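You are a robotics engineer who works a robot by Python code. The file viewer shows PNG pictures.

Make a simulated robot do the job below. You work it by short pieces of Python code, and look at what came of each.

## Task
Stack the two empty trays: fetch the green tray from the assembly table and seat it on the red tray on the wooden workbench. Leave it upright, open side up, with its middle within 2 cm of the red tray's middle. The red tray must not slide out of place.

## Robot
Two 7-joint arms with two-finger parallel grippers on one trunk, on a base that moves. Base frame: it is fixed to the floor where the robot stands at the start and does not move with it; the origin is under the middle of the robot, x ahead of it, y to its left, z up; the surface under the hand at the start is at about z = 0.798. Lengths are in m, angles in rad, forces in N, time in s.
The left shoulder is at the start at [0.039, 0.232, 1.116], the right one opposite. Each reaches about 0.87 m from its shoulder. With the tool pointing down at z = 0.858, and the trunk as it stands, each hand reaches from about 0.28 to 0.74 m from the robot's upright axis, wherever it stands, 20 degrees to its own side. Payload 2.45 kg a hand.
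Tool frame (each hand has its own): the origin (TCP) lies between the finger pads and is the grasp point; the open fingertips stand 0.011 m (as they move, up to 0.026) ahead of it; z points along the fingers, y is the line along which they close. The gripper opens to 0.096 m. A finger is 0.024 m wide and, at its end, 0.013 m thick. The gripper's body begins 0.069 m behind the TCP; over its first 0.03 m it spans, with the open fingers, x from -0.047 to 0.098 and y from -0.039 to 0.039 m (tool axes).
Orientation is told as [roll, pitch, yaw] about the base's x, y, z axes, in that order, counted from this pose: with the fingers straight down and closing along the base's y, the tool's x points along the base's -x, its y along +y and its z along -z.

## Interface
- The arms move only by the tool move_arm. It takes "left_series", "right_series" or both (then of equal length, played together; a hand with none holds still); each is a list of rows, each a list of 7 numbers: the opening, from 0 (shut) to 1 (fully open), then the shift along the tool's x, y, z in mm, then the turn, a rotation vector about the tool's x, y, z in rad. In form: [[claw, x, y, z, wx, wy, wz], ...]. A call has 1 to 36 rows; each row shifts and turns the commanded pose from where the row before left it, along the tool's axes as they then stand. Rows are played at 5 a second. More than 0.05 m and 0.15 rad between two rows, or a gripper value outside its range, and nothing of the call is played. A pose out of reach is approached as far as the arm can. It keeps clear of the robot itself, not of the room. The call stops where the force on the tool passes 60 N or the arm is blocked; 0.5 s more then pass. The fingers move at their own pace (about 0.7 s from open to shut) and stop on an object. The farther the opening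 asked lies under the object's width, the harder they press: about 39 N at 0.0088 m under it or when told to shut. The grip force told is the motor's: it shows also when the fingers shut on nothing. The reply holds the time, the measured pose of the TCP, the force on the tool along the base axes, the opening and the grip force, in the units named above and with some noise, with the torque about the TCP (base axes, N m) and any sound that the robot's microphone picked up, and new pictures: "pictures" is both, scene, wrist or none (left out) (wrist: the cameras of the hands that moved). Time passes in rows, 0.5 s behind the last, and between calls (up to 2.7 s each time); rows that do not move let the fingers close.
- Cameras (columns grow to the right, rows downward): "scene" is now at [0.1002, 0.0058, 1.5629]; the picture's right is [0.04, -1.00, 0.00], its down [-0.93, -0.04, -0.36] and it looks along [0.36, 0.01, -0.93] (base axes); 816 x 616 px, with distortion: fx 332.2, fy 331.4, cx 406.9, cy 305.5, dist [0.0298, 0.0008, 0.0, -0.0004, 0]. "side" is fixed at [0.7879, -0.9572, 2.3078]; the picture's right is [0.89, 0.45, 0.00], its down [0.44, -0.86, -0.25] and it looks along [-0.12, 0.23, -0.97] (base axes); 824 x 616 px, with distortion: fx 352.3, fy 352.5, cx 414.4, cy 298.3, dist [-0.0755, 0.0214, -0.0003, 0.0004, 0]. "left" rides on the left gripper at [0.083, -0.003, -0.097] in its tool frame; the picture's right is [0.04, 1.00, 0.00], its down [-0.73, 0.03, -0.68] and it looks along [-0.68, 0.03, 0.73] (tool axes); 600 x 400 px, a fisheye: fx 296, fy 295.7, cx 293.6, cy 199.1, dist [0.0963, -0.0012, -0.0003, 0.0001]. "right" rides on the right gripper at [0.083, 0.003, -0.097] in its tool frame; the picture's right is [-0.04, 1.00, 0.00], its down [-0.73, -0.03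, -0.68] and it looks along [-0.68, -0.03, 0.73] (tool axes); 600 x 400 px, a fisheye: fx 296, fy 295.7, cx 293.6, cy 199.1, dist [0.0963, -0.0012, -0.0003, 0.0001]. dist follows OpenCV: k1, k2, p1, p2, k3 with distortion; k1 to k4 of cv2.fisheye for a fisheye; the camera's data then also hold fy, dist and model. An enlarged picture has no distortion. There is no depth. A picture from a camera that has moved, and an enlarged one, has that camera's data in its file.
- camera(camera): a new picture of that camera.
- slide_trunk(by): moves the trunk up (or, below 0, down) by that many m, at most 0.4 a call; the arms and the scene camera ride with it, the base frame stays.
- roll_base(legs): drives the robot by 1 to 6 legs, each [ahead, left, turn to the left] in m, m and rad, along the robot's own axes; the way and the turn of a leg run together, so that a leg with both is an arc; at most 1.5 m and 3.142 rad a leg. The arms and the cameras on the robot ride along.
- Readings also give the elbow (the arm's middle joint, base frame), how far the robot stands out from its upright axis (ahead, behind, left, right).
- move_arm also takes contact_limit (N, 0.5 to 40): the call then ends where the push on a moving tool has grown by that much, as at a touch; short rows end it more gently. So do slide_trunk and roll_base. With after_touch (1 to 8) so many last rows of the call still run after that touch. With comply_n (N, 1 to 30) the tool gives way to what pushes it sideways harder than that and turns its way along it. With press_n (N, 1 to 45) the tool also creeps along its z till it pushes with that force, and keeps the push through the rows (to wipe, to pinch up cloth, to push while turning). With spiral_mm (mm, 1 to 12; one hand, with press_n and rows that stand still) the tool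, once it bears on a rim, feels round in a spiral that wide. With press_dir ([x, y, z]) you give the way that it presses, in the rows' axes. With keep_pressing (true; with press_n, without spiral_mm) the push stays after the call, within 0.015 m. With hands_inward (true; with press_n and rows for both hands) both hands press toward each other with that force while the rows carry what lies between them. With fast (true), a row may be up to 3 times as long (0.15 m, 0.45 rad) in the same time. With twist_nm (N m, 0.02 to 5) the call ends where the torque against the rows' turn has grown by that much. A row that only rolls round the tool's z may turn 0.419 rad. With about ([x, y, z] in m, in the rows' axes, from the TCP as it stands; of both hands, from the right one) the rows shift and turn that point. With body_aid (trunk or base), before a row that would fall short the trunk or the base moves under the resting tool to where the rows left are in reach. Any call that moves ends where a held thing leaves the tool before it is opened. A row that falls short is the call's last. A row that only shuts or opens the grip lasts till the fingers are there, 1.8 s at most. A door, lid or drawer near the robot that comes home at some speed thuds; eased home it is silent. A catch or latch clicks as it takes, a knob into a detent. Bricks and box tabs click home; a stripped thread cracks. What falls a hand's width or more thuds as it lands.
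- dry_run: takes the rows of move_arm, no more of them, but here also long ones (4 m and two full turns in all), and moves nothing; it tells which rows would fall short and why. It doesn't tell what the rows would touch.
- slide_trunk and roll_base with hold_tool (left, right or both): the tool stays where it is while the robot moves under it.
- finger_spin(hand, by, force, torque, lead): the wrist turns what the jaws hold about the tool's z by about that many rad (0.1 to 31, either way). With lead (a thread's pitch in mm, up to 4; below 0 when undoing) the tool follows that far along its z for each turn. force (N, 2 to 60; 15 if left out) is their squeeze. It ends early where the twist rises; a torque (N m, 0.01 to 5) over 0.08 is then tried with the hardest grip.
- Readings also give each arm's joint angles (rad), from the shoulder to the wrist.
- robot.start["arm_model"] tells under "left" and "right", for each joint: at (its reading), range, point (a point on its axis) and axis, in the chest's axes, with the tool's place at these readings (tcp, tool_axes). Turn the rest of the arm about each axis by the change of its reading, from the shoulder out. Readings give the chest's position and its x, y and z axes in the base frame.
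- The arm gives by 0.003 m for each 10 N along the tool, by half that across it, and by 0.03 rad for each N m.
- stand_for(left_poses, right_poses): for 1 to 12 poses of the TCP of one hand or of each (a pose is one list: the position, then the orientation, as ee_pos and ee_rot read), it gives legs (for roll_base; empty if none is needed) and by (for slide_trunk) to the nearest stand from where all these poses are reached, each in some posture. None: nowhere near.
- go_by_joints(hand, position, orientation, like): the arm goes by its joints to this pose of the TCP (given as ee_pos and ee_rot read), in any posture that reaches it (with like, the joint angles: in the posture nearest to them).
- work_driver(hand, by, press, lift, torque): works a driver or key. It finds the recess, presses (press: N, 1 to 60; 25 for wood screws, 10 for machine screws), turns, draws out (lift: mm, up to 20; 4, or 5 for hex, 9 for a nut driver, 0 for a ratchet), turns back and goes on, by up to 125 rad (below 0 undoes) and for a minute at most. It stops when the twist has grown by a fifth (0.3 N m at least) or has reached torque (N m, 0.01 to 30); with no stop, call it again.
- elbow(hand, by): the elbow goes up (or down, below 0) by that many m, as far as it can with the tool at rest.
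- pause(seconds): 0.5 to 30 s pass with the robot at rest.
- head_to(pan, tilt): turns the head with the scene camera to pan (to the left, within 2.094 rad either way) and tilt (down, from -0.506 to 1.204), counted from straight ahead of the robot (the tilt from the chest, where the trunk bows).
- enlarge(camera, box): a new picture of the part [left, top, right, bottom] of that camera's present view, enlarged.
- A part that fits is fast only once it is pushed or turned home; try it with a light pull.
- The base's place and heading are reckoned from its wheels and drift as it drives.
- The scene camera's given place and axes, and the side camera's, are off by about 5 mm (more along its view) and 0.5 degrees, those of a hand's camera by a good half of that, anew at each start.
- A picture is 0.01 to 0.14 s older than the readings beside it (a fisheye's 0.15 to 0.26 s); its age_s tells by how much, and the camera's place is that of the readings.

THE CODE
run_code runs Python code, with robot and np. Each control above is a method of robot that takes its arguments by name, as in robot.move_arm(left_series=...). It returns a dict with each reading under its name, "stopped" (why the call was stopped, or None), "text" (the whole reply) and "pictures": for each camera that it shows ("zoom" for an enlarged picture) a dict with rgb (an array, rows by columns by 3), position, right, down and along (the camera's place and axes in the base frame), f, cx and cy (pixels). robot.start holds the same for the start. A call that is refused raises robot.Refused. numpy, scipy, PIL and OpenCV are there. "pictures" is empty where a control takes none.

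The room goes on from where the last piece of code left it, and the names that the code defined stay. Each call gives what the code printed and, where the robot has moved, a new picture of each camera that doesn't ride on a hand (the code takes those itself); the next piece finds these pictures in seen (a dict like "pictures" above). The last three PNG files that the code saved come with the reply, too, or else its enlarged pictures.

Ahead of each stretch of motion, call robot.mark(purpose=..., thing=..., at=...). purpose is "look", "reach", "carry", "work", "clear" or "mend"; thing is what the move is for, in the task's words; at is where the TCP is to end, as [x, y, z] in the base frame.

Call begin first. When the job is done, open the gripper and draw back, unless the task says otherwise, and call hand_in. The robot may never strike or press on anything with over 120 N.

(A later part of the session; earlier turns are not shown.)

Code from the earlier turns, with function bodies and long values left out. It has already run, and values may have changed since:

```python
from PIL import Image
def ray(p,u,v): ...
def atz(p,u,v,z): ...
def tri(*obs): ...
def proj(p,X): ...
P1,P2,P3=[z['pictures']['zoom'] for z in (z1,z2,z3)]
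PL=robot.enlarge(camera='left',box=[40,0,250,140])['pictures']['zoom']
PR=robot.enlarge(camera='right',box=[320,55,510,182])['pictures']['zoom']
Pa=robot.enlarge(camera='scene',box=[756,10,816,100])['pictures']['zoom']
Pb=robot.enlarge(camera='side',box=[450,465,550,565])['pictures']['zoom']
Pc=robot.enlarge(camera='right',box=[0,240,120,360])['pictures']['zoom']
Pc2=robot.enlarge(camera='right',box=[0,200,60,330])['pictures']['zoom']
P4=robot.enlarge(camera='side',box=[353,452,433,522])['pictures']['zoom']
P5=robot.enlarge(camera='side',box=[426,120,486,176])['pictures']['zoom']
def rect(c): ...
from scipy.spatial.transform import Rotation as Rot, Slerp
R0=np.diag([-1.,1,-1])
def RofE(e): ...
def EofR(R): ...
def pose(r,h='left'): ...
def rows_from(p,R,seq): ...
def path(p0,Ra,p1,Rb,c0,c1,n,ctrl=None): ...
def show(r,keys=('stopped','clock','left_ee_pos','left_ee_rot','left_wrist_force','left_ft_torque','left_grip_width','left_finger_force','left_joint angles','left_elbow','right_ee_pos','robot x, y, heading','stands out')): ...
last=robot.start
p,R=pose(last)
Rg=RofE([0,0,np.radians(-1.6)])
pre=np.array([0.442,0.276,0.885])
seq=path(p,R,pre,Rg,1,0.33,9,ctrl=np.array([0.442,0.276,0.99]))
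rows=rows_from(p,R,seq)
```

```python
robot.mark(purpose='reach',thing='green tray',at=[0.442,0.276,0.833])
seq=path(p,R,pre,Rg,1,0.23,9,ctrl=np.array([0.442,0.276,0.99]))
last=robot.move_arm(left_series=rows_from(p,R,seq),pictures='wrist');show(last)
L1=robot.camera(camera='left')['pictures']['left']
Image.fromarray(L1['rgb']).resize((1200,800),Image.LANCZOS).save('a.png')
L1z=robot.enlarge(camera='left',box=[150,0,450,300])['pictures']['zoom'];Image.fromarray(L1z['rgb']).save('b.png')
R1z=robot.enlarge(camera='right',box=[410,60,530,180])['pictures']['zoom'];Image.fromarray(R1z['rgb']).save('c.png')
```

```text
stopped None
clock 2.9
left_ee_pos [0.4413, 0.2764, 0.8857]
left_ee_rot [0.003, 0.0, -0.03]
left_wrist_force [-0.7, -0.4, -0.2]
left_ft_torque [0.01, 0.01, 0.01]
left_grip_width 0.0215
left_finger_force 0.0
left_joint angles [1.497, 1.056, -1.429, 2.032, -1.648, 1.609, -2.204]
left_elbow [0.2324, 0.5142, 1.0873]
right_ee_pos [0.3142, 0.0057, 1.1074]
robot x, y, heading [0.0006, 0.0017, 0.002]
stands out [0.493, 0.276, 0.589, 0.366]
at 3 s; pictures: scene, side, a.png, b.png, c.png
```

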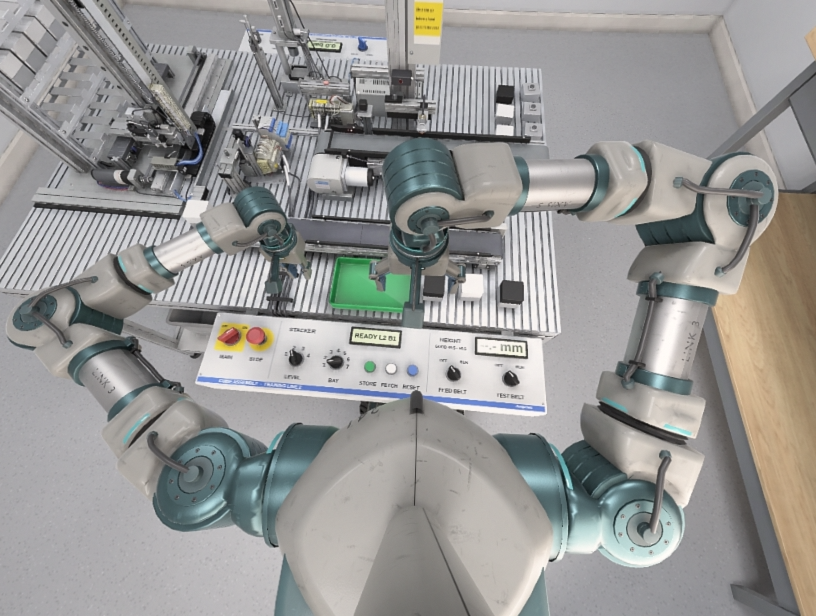

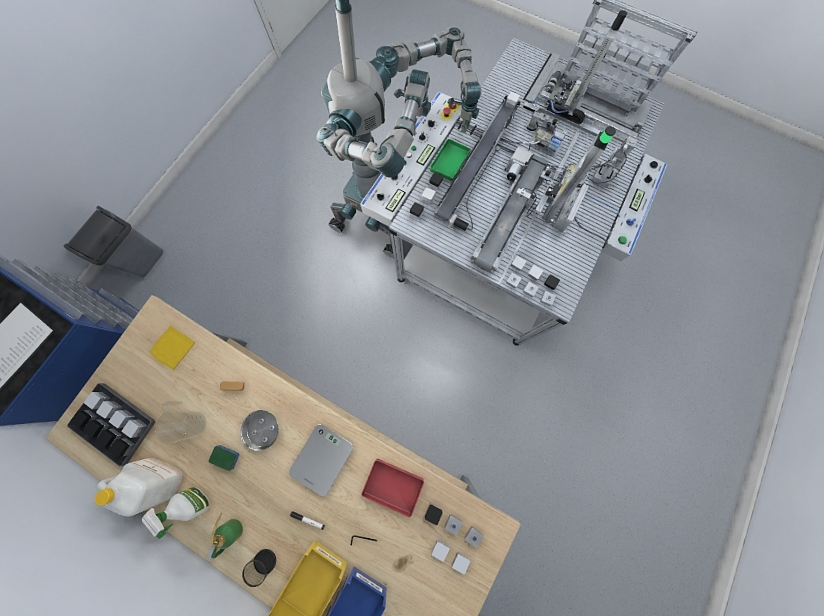

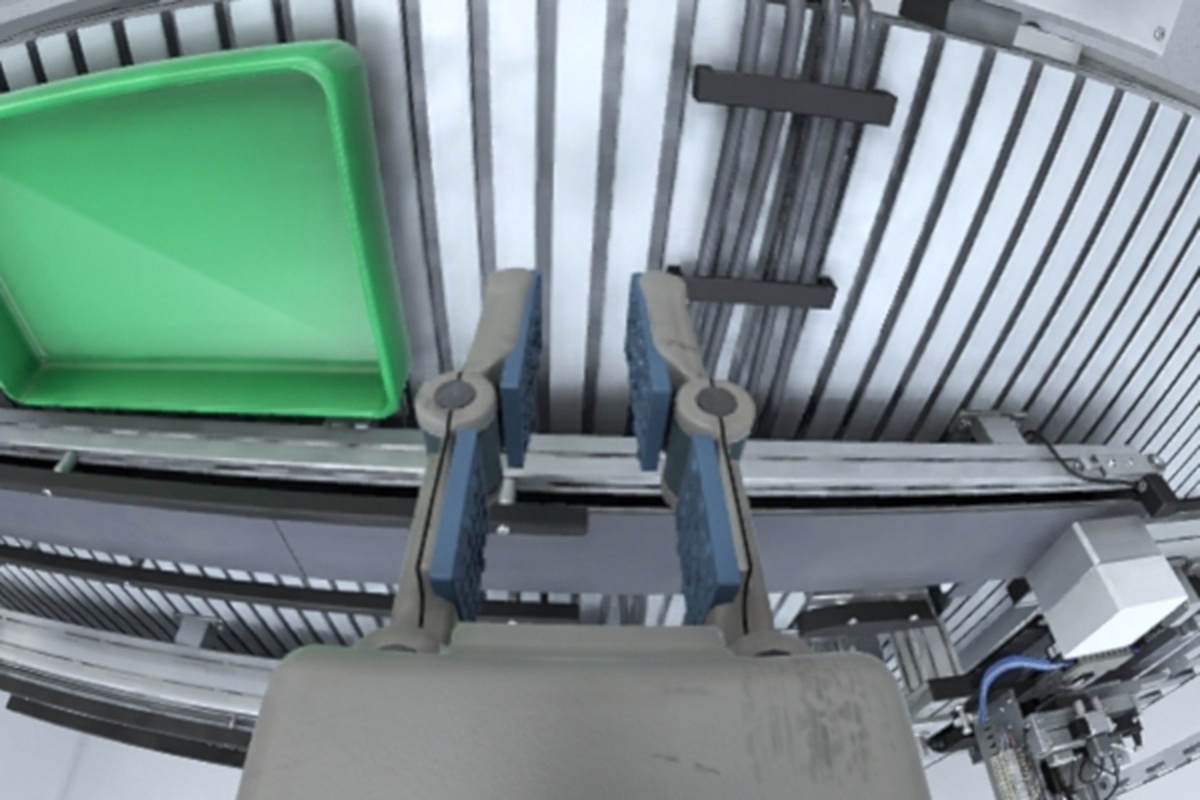

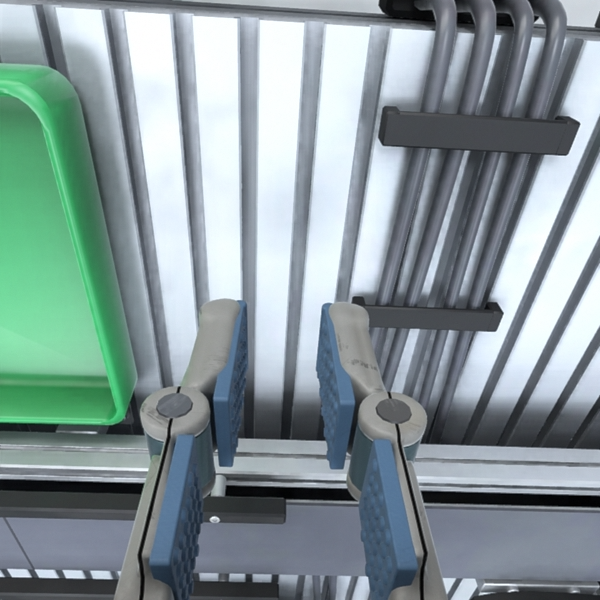

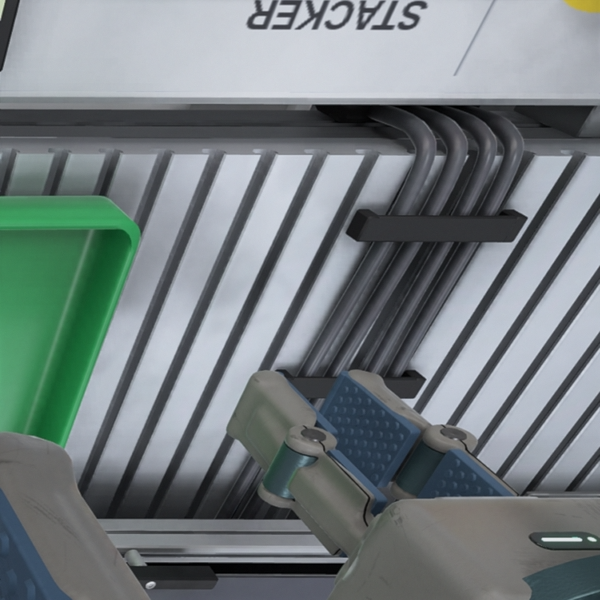

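```python
print(last['text'])
L1t=robot.enlarge(camera='left',box=[0,0,230,230])['pictures']['zoom'];Image.fromarray(L1t['rgb']).save('a.png')
R1t=robot.enlarge(camera='right',box=[235,20,445,230])['pictures']['zoom'];Image.fromarray(R1t['rgb']).save('b.png')
S1t=robot.enlarge(camera='side',box=[405,130,495,200])['pictures']['zoom'];Image.fromarray(S1t['rgb']).save('c.png')
```

```text
clock: 2.9
left_ee_pos: [0.4413, 0.2764, 0.8857]
left_ee_rot: [0.003, 0.0, -0.03]
left_wrist_force: [-0.7, -0.4, -0.2]
left_ft_torque: [0.01, 0.01, 0.01]
left_grip_width: 0.0215
left_finger_force: 0.0
left_joint angles: [1.497, 1.056, -1.429, 2.032, -1.648, 1.609, -2.204]
left_elbow: [0.2324, 0.5142, 1.0873]
right_ee_pos: [0.3142, 0.0057, 1.1074]
right_ee_rot: [-0.002, 0.002, -0.002]
right_wrist_force: [-0.4, 0.2, 0.9]
right_ft_torque: [0.0, 0.03, -0.04]
right_grip_width: 0.0957
right_finger_force: 0.1
right_joint angles: [2.063, 0.302, -1.332, 1.988, -1.072, 1.723, -1.368]
right_elbow: [0.3461, -0.3048, 1.2525]
left joints allow a turn about the tool's z of: [0.698, -5.236]
trunk travel left (down, up): [-0.284, 0.282]
robot x, y, heading: [0.0006, 0.0017, 0.002]
stands out: [0.493, 0.276, 0.589, 0.366]
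chest position: [0.0237, 0.0015, 1.1166]
chest axes: [[0.9956, -0.0002, -0.0937], [0.0, 1.0, -0.0018], [0.0937, 0.0018, 0.9956]]
head pan, tilt: [0.04, 1.201]
at 3 s; pictures: a.png, b.png, c.png
```

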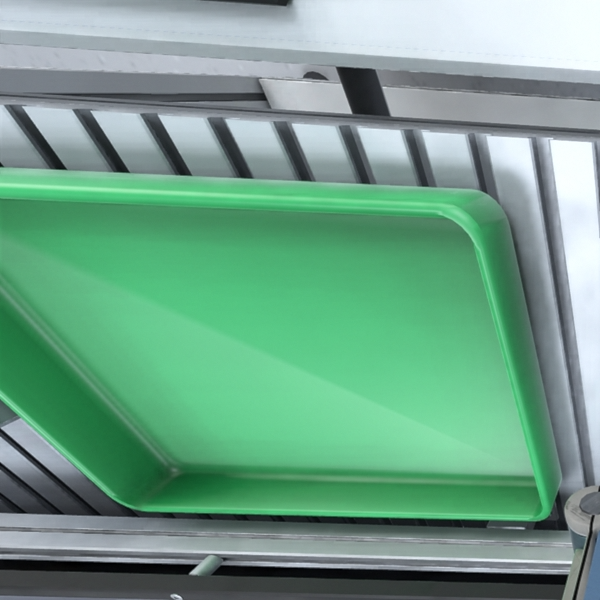

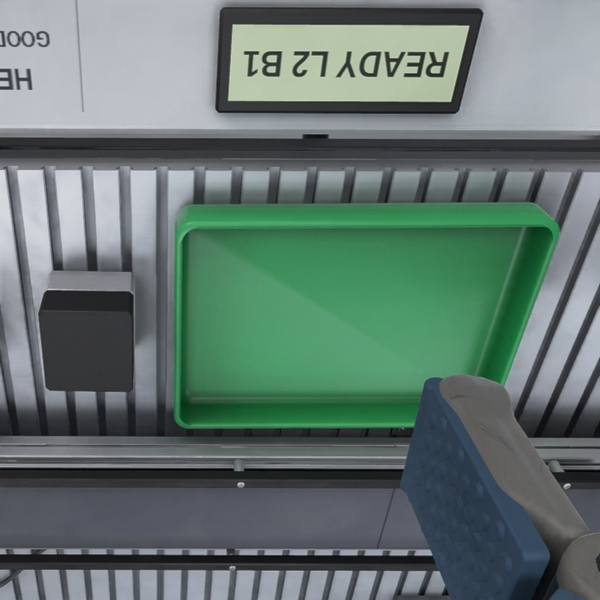

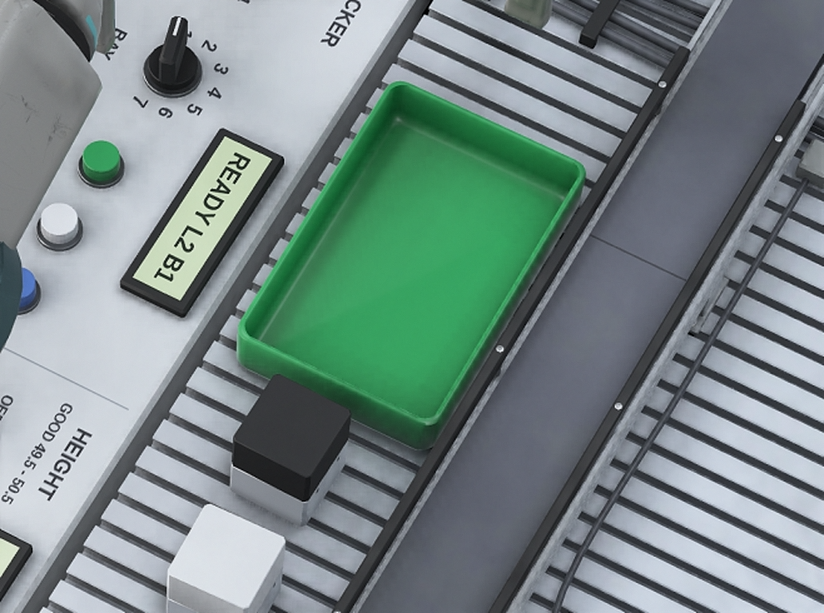

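```python
p,R=pose(last)
def intool(pic,u,v,p,R,ax,val):
    o,d=ray(pic,u,v);o=R.T@(o-p);d=R.T@d
    return o+d*(val-o[ax])/d[ax]
print('cam in tool',R.T@(L1z['position']-p))
print('tips',[intool(L1z,*a,p,R,0,0.012) for a in [(246,301),(322,304)]])
print('pad roots',[intool(L1z,*a,p,R,0,0.012) for a in [(229,400),(340,404)]],[intool(L1z,*a,p,R,0,-0.012) for a in [(233,465),(330,468)]])
print('screw L-L',tri((PL,490,519),(L1z,215,519)), 'L-R',tri((R1z,151,585),(L1z,215,519)))
print('clamp corner L-R',tri((R1z,359,241),(L1z,383,145)),' L-L',tri((PL,584,261),(L1z,383,145)))
for z in (0.825,0.828,0.831):
    print(z,'L inner-left edge',[atz(L1t,*a,z)[:2] for a in [(477,257),(539,497)]],'near inner',[atz(L1t,*a,z)[:2] for a in [(0,198),(430,214)]],'far outer',[atz(L1t,*a,z)[:2] for a in [(150,512),(530,521)]],'right outer',[atz(L1t,*a,z)[:2] for a in [(0,402),(112,499)]])
    print('  R',rect([atz(R1t,*a,z) for a in [(175,220),(564,220),(496,427),(174,428)]]))
    print('  S',rect([atz(S1t,*a,z) for a in [(391,77),(589,163),(436,428),(235,332)]]))
```

```text
cam in tool [ 0.0838 -0.0033 -0.0985]
tips [array([ 0.012 , -0.0113,  0.0235]), array([0.012 , 0.0102, 0.0233])]
pad roots [array([ 0.012 , -0.0126, -0.0185]), array([ 0.012 ,  0.0117, -0.0187])] [array([-0.012 , -0.0127, -0.0165]), array([-0.012 ,  0.0121, -0.0167])]
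screw L-L (array([0.5326, 0.2484, 0.8634]), [np.float64(0.0005627328718414687), np.float64(0.0005627328718414192)]) L-R (array([0.5296, 0.2476, 0.8638]), [np.float64(0.001766887347232791), np.float64(0.0017668873472325892)])
clamp corner L-R (array([0.4016, 0.3099, 0.8035]), [np.float64(0.0020715189864218505), np.float64(0.002071518986421847)])  L-L (array([0.4038, 0.3092, 0.8045]), [np.float64(0.0003995200470264476), np.float64(0.0003995200470264438)])
0.825 L inner-left edge [array([0.3973, 0.2061]), array([0.4993, 0.2024])] near inner [array([0.3829, 0.0716]), array([0.3857, 0.1958])] far outer [array([0.5101, 0.0127]), array([0.5152, 0.1944])] right outer [array([0.4505, 0.0023]), array([0.5018, 0.0017])]
  R (array([0.4405, 0.1092, 0.825 ]), [0.2008, 0.1302, 0.2053, 0.1311], [87.73, 0.16, -92.0, 178.18])
  S (array([0.4459, 0.11  , 0.825 ]), [0.1284, 0.1993, 0.1296, 0.196], [-0.49, -91.31, 178.01, 88.33])
0.828 L inner-left edge [array([0.3965, 0.2074]), array([0.4966, 0.2038])] near inner [array([0.3824, 0.0754]), array([0.3852, 0.1973])] far outer [array([0.5073, 0.0176]), array([0.5122, 0.1959])] right outer [array([0.4488, 0.0074]), array([0.499 , 0.0069])]
  R (array([0.4388, 0.1084, 0.828 ]), [0.1992, 0.1292, 0.2037, 0.13], [87.73, 0.16, -92.0, 178.18])
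  S (array([0.4466, 0.1079, 0.828 ]), [0.1281, 0.1989, 0.1293, 0.1956], [-0.49, -91.31, 178.01, 88.33])
0.831 L inner-left edge [array([0.3958, 0.2087]), array([0.4939, 0.2052])] near inner [array([0.3819, 0.0792]), array([0.3847, 0.1988])] far outer [array([0.5044, 0.0226]), array([0.5093, 0.1974])] right outer [array([0.447 , 0.0126]), array([0.4963, 0.012 ])]
  R (array([0.4372, 0.1076, 0.831 ]), [0.1977, 0.1282, 0.2021, 0.129], [87.73, 0.16, -92.0, 178.18])
  S (array([0.4473, 0.1057, 0.831 ]), [0.1279, 0.1985, 0.1291, 0.1952], [-0.49, -91.31, 178.01, 88.33])
at 3 s; pictures: none, as the robot has not moved
```

```python
Rg=RofE([0,0,np.radians(-1.9)])
G=np.array([0.447,0.208,0.834])
robot.mark(purpose='reach',thing='green tray',at=G.tolist())
seq=path(p,R,G+[0,0,0.029],Rg,0.23,0.28,5,ctrl=np.array([0.447,0.208,0.884]))
last=robot.move_arm(left_series=rows_from(p,R,seq));show(last)
L2=robot.camera(camera='left')['pictures']['left']
Image.fromarray(L2['rgb']).resize((1200,800),Image.LANCZOS).save('a.png')
L2z=robot.enlarge(camera='left',box=[160,0,430,270])['pictures']['zoom'];Image.fromarray(L2z['rgb']).save('b.png')
```

```text
stopped None
clock 4.2
left_ee_pos [0.4463, 0.2051, 0.8649]
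left_ee_rot [0.004, 0.003, -0.03]
left_wrist_force [-0.2, 0.3, 0.4]
left_ft_torque [0.02, 0.0, 0.03]
left_grip_width 0.0258
left_finger_force 0.0
left_joint angles [1.461, 0.873, -1.45, 2.005, -1.703, 1.597, -2.049]
left_elbow [0.2785, 0.4747, 1.0701]
right_ee_pos [0.3143, 0.0058, 1.1074]
robot x, y, heading [0.0006, 0.0017, 0.002]
stands out [0.497, 0.276, 0.546, 0.366]
at 4 s; pictures: scene, side, a.png, b.png
```

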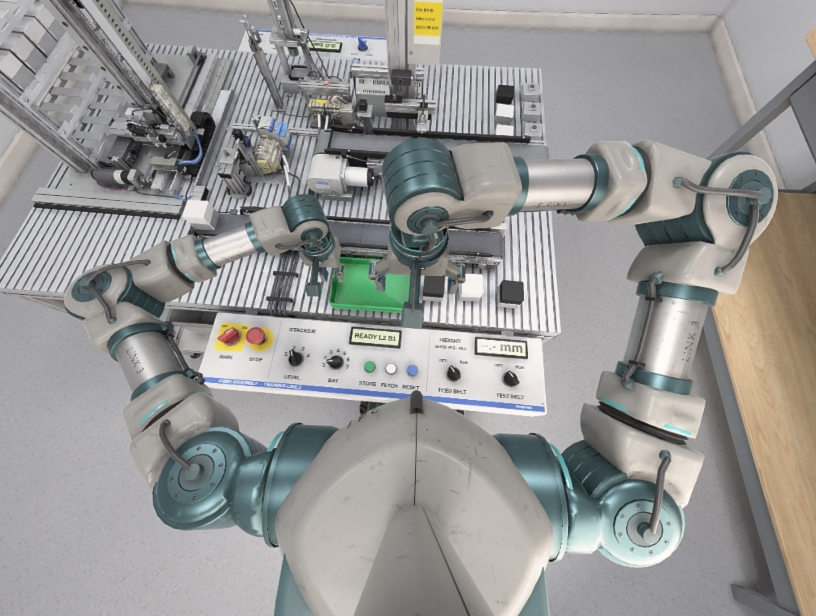

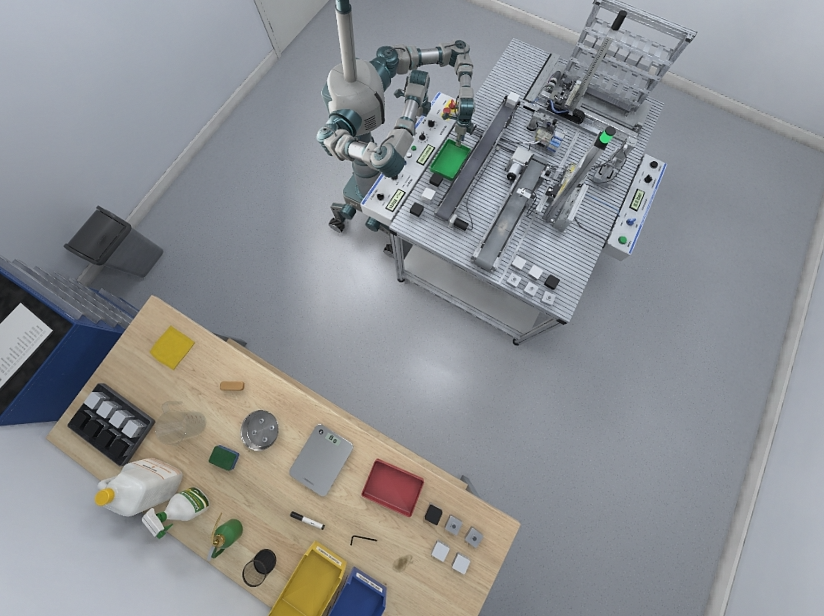

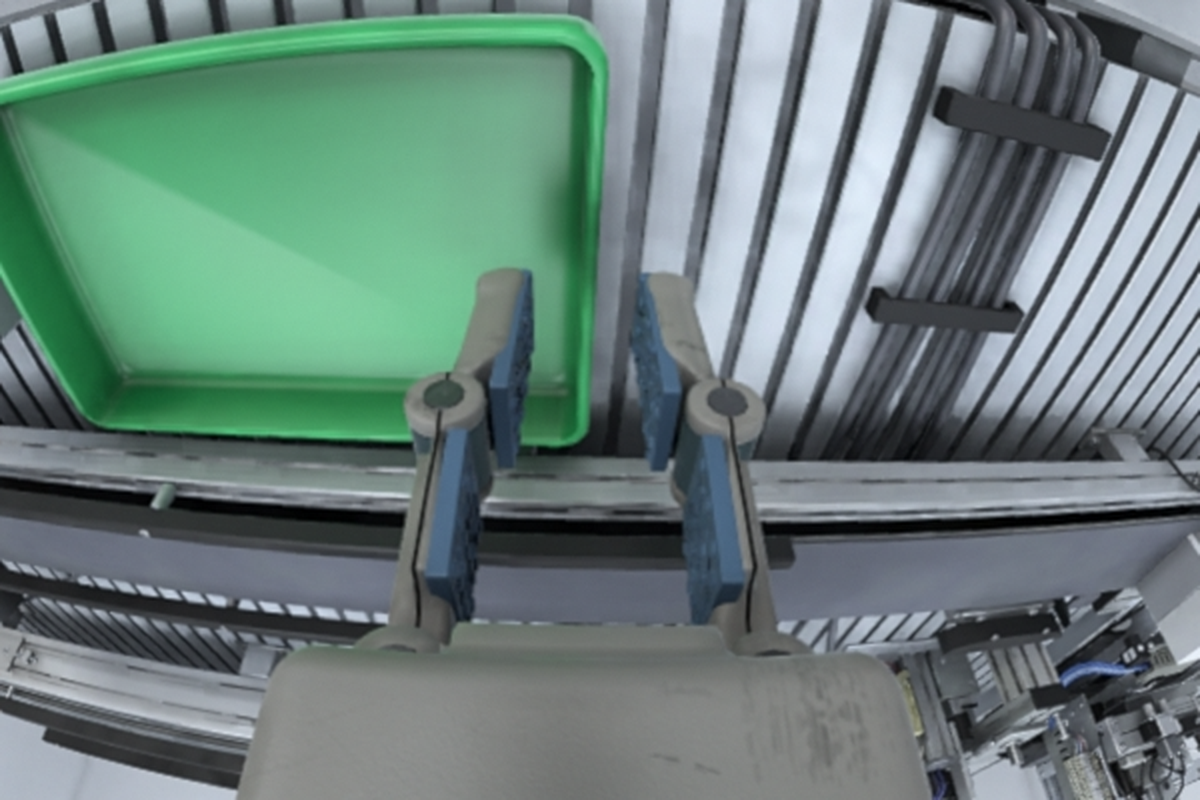

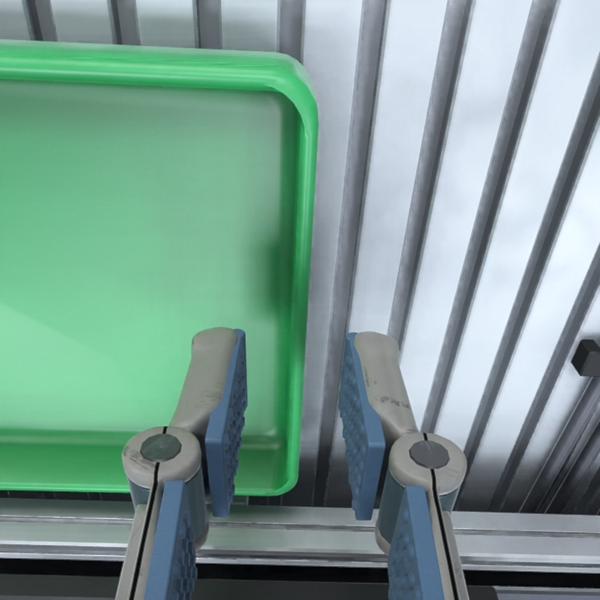

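```python
r=robot.camera(camera='left');print(r.keys());print(r['text'])
L2z=robot.enlarge(camera='left',box=[160,0,430,270])['pictures']['zoom'];Image.fromarray(L2z['rgb']).resize((1200,1200),Image.LANCZOS).save('b.png')
print({k:(v if k!='rgb' else v.shape) for k,v in L2z.items()})
print({k:(v if k!='rgb' else v.shape) for k,v in L2.items()})
```

```text
dict_keys(['stopped', 'text', 'taken', 'pictures'])
taken
{'position': array([0.3623, 0.2059, 0.9619]), 'right': array([-0.0103,  0.9999,  0.0035]), 'down': array([0.737 , 0.0052, 0.6759]), 'along': array([ 0.6758,  0.0095, -0.737 ]), 'f': 552.2, 'cx': 296.4, 'cy': 450.8, 'age_s': 0.23, 'rgb': (600, 600, 3)}
{'position': array([0.3623, 0.2059, 0.9619]), 'right': array([-0.0103,  0.9999,  0.0035]), 'down': array([0.737 , 0.0052, 0.6759]), 'along': array([ 0.6758,  0.0095, -0.737 ]), 'f': 296.0, 'cx': 293.6, 'cy': 199.1, 'fy': 295.7, 'dist': array([ 0.0963, -0.0012, -0.0003,  0.0001]), 'model': 'fisheye', 'age_s': 0.23, 'rgb': (400, 600, 3)}
at 4 s; pictures: b.png
```

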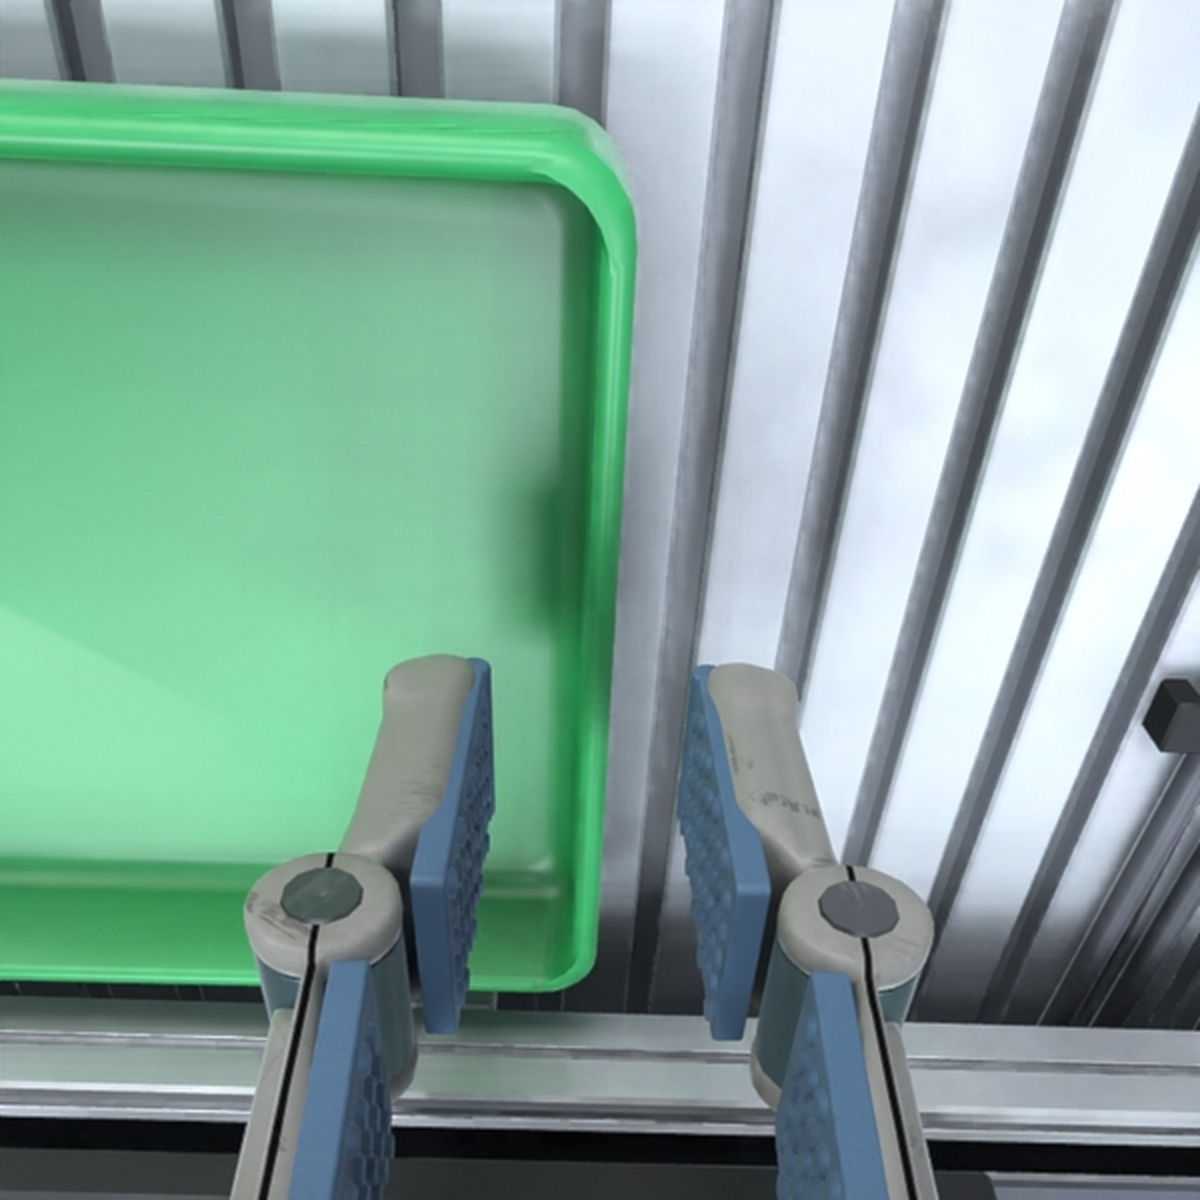

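```python
# camera mount in tool frame, from the resting start pose
p0,Ra=pose(robot.start)
camp=Ra.T@(PL['position']-p0);camR=Ra.T@np.stack([PL['right'],PL['down'],PL['along']],1)
print(camp,camR)
def toolpose(pic):
    M=np.stack([pic['right'],pic['down'],pic['along']],1)@camR.T
    U,_,V=np.linalg.svd(M);M=U@V
    return pic['position']-M@camp,M
for pic in (L1z,L2z):
    q,Q=toolpose(pic);print(q,EofR(Q))
print('outer',[atz(L2z,a/2,b/2,0.827) for a,b in [(635,260),(597,950)]])
print('inner',[atz(L2z,a/2,b/2,0.827) for a,b in [(608,260),(582,950)]])
print('near inner',atz(L2z,250,90.5,0.828),atz(L2z,0,79,0.828),'far outer',atz(L2z,265,496,0.828),atz(L2z,0,490,0.828))
print('floor edge',atz(L2z,281,125,0.802),atz(L2z,276,425,0.802))
print('tips',[intool(L2z,a/2,b/2,q,Q,0,0.012) for a,b in [(491,664),(694,670)]])
```

```text
[ 0.0837 -0.003  -0.097 ] [[ 0.0403 -0.7346 -0.6775]
 [ 0.9991  0.0295  0.0273]
 [-0.0001 -0.6779  0.7352]]
[0.4412 0.2761 0.8872] [ 0.004  -0.0001 -0.0306]
[0.4458 0.2067 0.8647] [ 0.0033  0.0029 -0.03  ]
outer [array([0.3918, 0.2112, 0.827 ]), array([0.4973, 0.2085, 0.827 ])]
inner [array([0.3919, 0.2083, 0.827 ]), array([0.4973, 0.2059, 0.827 ])]
near inner [0.3845 0.197  0.828 ] [0.3831 0.1464 0.828 ] far outer [0.507  0.1967 0.828 ] [0.5045 0.1038 0.828 ]
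floor edge [0.3963 0.2029 0.802 ] [0.4958 0.2001 0.802 ]
tips [array([ 0.012 , -0.0128,  0.0238]), array([0.012 , 0.0125, 0.024 ])]
at 4 s; pictures: none, as the robot has not moved
```

```python
rows=[[0.28,0.5,0.3,10,0,0,0],[0.25,0.5,0.3,10,0,0,0],[0.21,0,0,10,0,0,0]]
last=robot.move_arm(left_series=rows,contact_limit=6);show(last)
if last['stopped'] is None:
    last=robot.move_arm(left_series=[[0,0,0,0,0,0,0]]);show(last)
L3=robot.camera(camera='left')['pictures']['left']
Image.fromarray(L3['rgb']).resize((1200,800),Image.LANCZOS).save('a.png')
L3z=robot.enlarge(camera='left',box=[0,0,340,340])['pictures']['zoom'];Image.fromarray(L3z['rgb']).save('b.png')
R3t=robot.enlarge(camera='right',box=[235,20,445,230])['pictures']['zoom'];Image.fromarray(R3t['rgb']).save('c.png')
grasp=last
```

```text
stopped None
clock 5.8
left_ee_pos [0.4467, 0.2069, 0.8332]
left_ee_rot [0.002, 0.005, -0.03]
left_wrist_force [-0.6, -0.7, -0.1]
left_ft_torque [-0.03, 0.03, 0.0]
left_grip_width 0.0196
left_finger_force 0.0
left_joint angles [1.408, 0.871, -1.477, 1.988, -1.759, 1.548, -2.061]
left_elbow [0.2736, 0.478, 1.0572]
right_ee_pos [0.3144, 0.0057, 1.1073]
robot x, y, heading [0.0006, 0.0017, 0.002]
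stands out [0.498, 0.276, 0.545, 0.366]
stopped None
clock 6.6
left_ee_pos [0.4482, 0.2074, 0.8351]
left_ee_rot [0.001, -0.002, -0.031]
left_wrist_force [0.4, 0.0, -0.1]
left_ft_torque [0.04, -0.08, -0.08]
left_grip_width 0.0038
left_finger_force 37.0
left_joint angles [1.408, 0.873, -1.477, 1.991, -1.763, 1.545, -2.059]
left_elbow [0.2718, 0.4774, 1.0601]
right_ee_pos [0.3143, 0.0057, 1.1073]
robot x, y, heading [0.0006, 0.0017, 0.002]
stands out [0.497, 0.276, 0.545, 0.366]
at 7 s; pictures: scene, side, a.png, b.png, c.png
```

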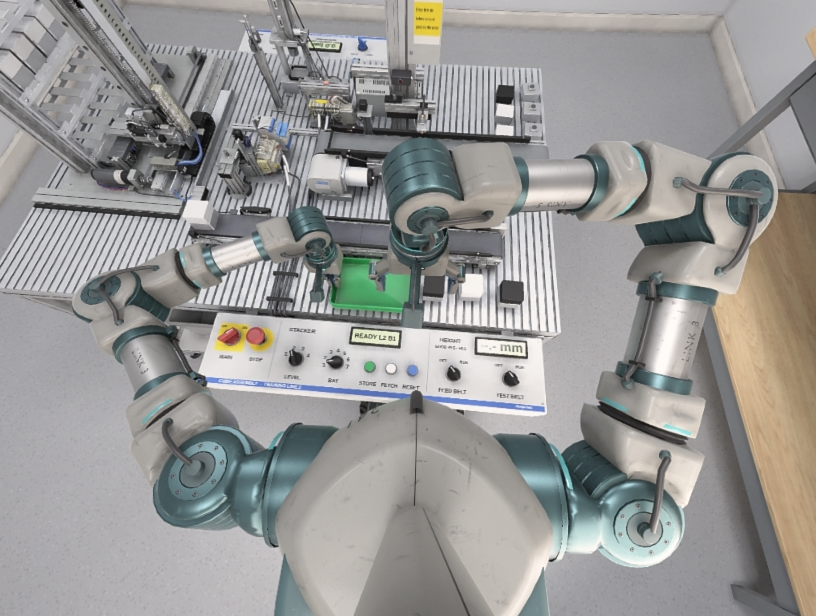

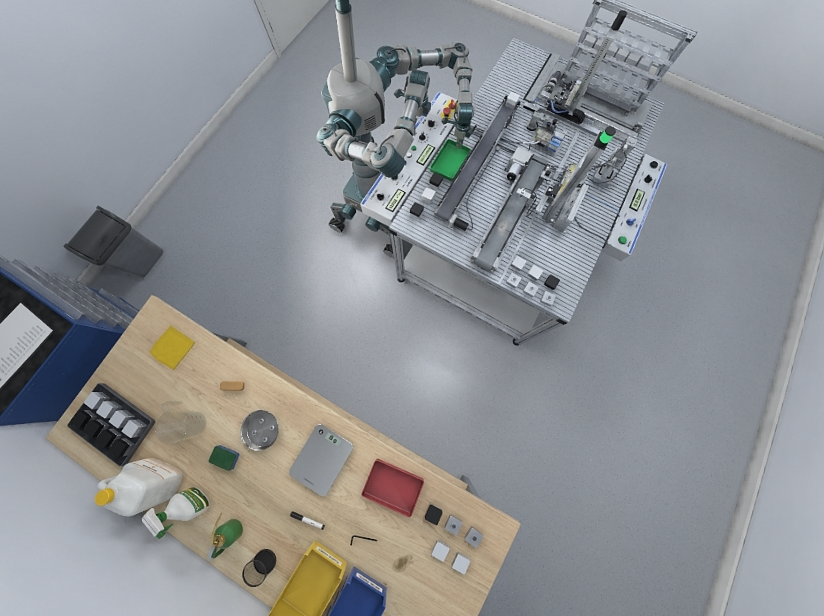

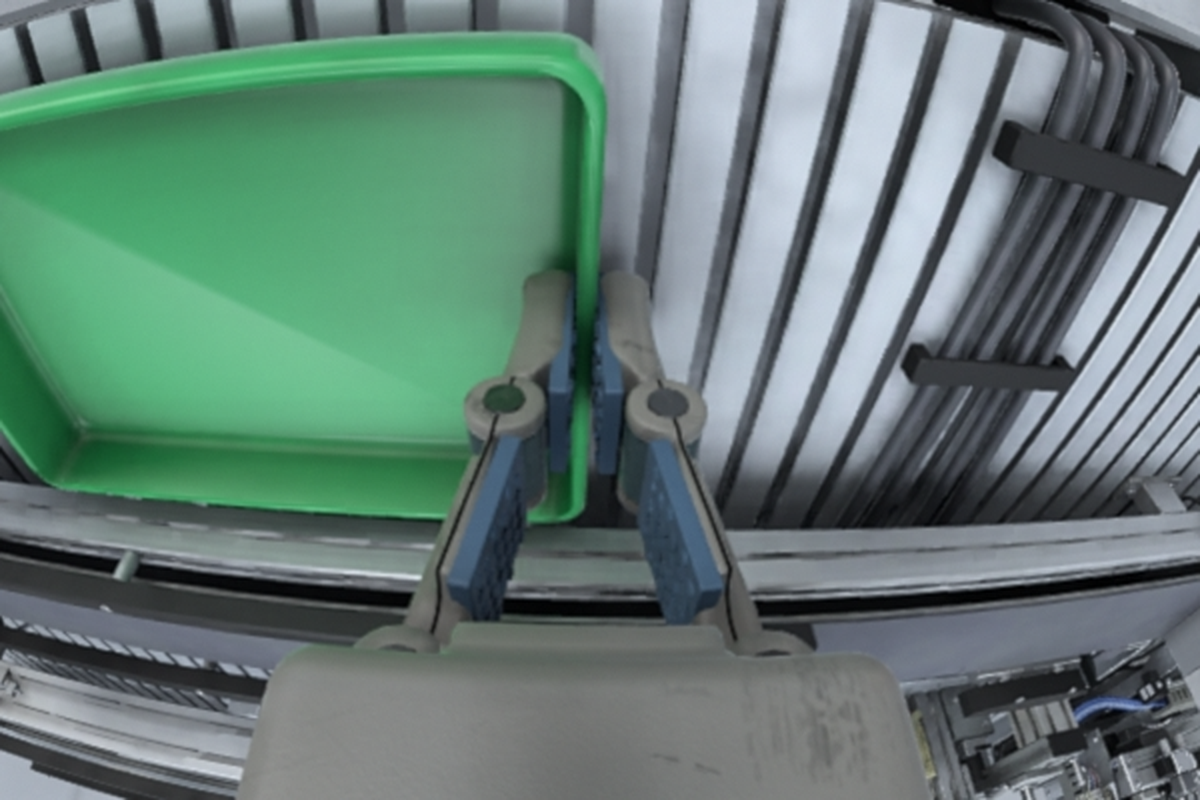

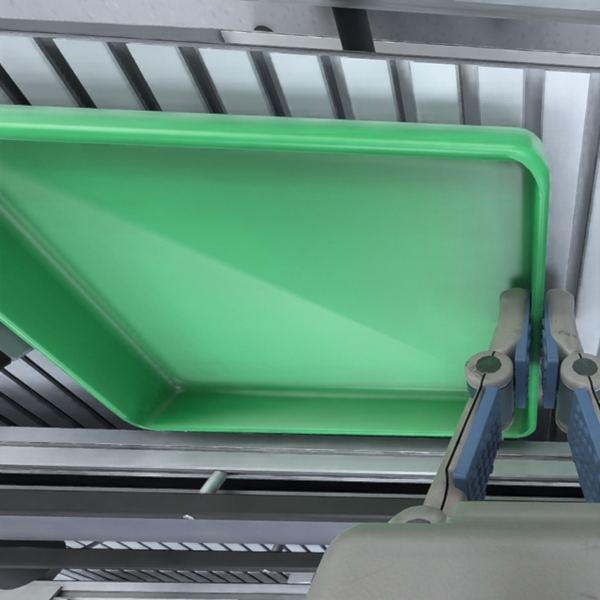

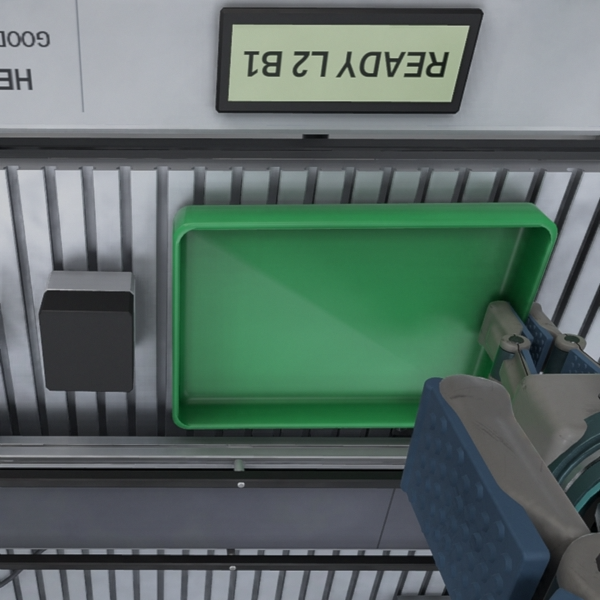

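```python
robot.mark(purpose='carry',thing='green tray',at=[0.976,-1.302,0.926])
p=np.array([0.4475,0.2075,0.8345]);R=RofE([0.001,0,-0.031])
seq=path(p,R,np.array([0.44,0.29,1.005]),R,0,0,10,ctrl=np.array([0.432,0.209,0.975]))
last=robot.move_arm(left_series=rows_from(p,R,seq));show(last)
L4=robot.camera(camera='left')['pictures']['left']
Image.fromarray(L4['rgb']).resize((1200,800),Image.LANCZOS).save('a.png')
L4z=robot.enlarge(camera='left',box=[0,0,340,340])['pictures']['zoom'];Image.fromarray(L4z['rgb']).save('b.png')
R4=robot.camera(camera='right')['pictures']['right'];Image.fromarray(R4['rgb']).resize((1200,800),Image.LANCZOS).save('c.png')
```

```text
stopped None
clock 9.1
left_ee_pos [0.4388, 0.2907, 1.0047]
left_ee_rot [0.003, 0.0, -0.03]
left_wrist_force [0.3, -0.4, -1.6]
left_ft_torque [0.15, 0.0, 0.02]
left_grip_width 0.0038
left_finger_force 36.6
left_joint angles [1.676, 1.061, -1.288, 1.993, -1.447, 1.84, -2.224]
left_elbow [0.2319, 0.5187, 1.127]
right_ee_pos [0.3144, 0.0057, 1.1073]
robot x, y, heading [0.0006, 0.0017, 0.002]
stands out [0.49, 0.276, 0.594, 0.366]
at 9 s; pictures: scene, side, a.png, b.png, c.png
```

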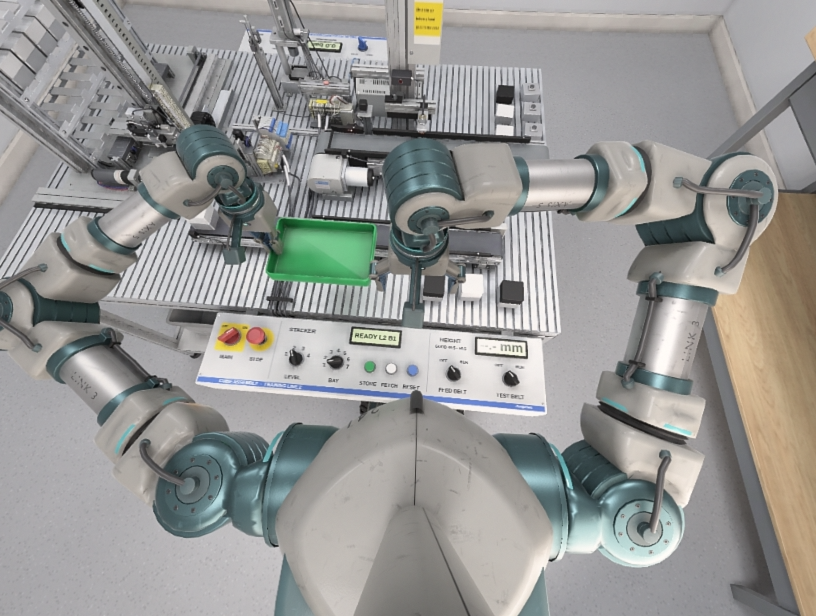

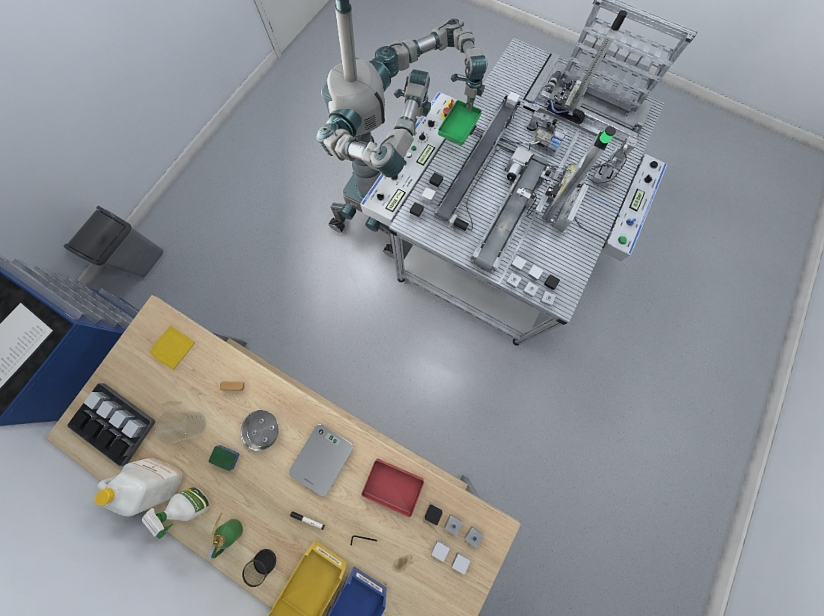

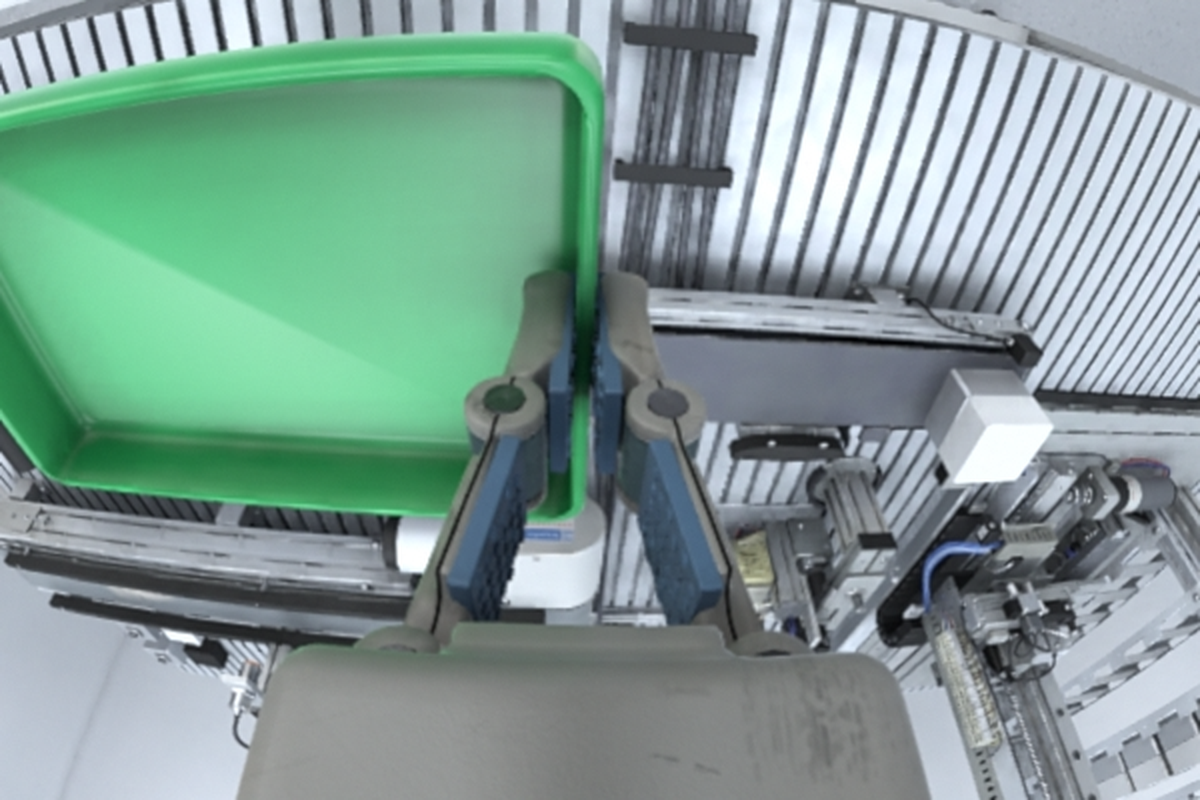

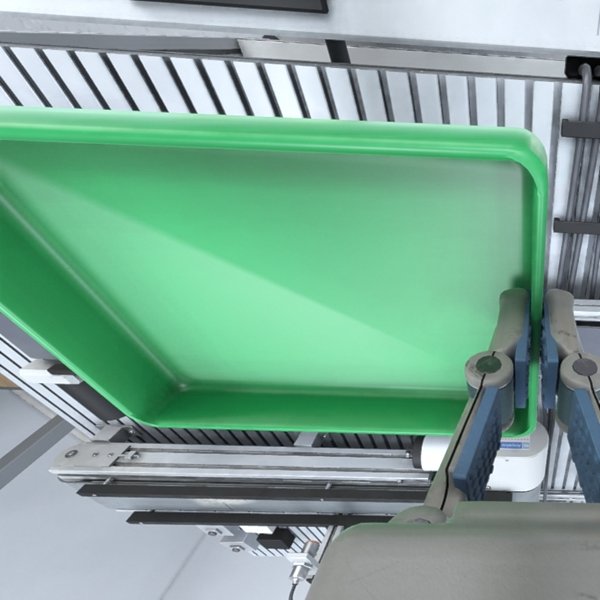

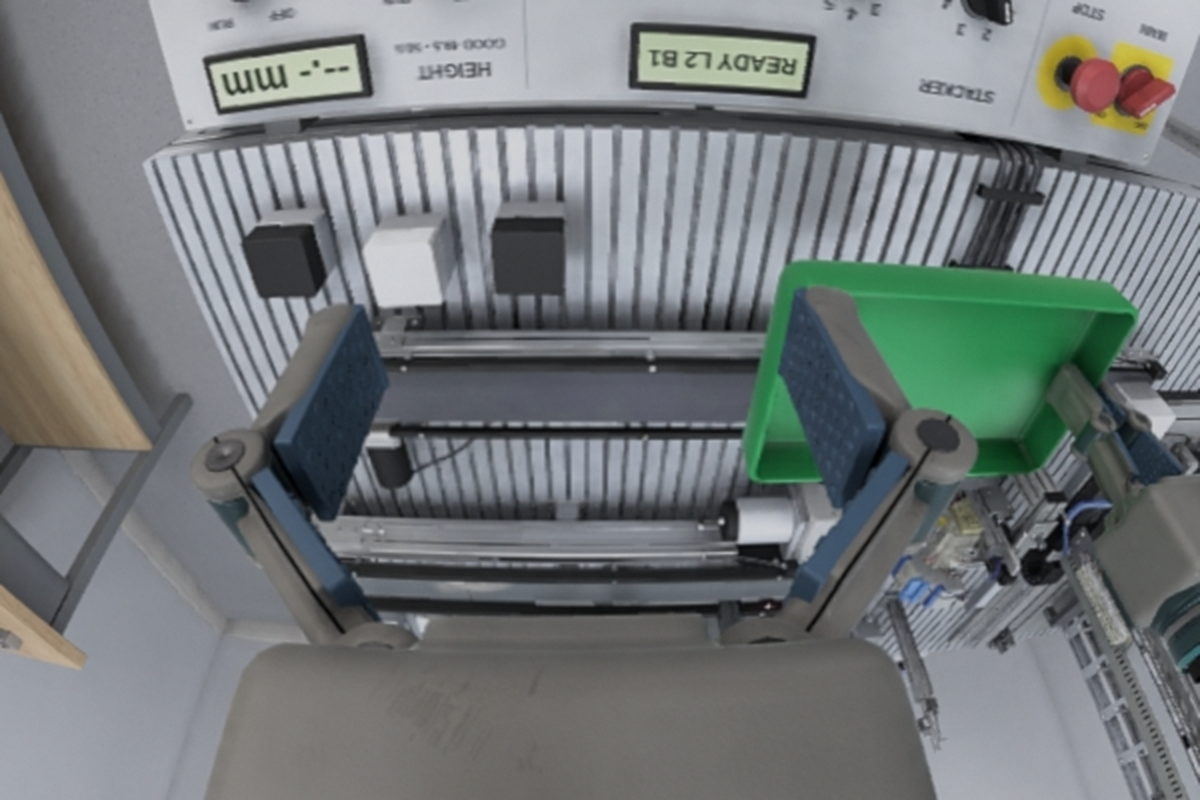

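```python
robot.mark(purpose='carry',thing='green tray',at=[0.976,-1.302,0.926])
last=robot.roll_base(legs=[[-0.16,-0.58,0],[0.245,-0.048,-1.621]]);show(last);print(last['text'][-300:])
a=robot.enlarge(camera='side',box=[160,130,600,480])['pictures']['zoom'];Image.fromarray(a['rgb']).save('a.png');PB=a
```

```text
stopped None
clock 16.6
left_ee_pos [0.2123, -1.2296, 1.0042]
left_ee_rot [-0.002, 0.001, -1.693]
left_wrist_force [0.4, 0.3, -1.9]
left_ft_torque [0.0, -0.14, 0.03]
left_grip_width 0.0038
left_finger_force 37.2
left_joint angles [1.674, 1.065, -1.286, 1.991, -1.443, 1.834, -2.227]
left_elbow [0.4576, -1.0439, 1.1262]
right_ee_pos [-0.0598, -1.0794, 1.1076]
robot x, y, heading [-0.042, -0.7633, -1.664]
stands out [0.491, 0.304, 0.595, 0.366]
own, up): [-0.285, 0.282]
robot x, y, heading: [-0.042, -0.7633, -1.664]
stands out: [0.491, 0.304, 0.595, 0.366]
chest position: [-0.0376, -0.7901, 1.1172]
chest axes: [[-0.0912, -0.9914, -0.0935], [0.9958, -0.0914, -0.002], [-0.0066, -0.0933, 0.9956]]
head pan, tilt: [0.04, 1.201]
cut short: leg 2
at 17 s; pictures: scene, side, a.png
```

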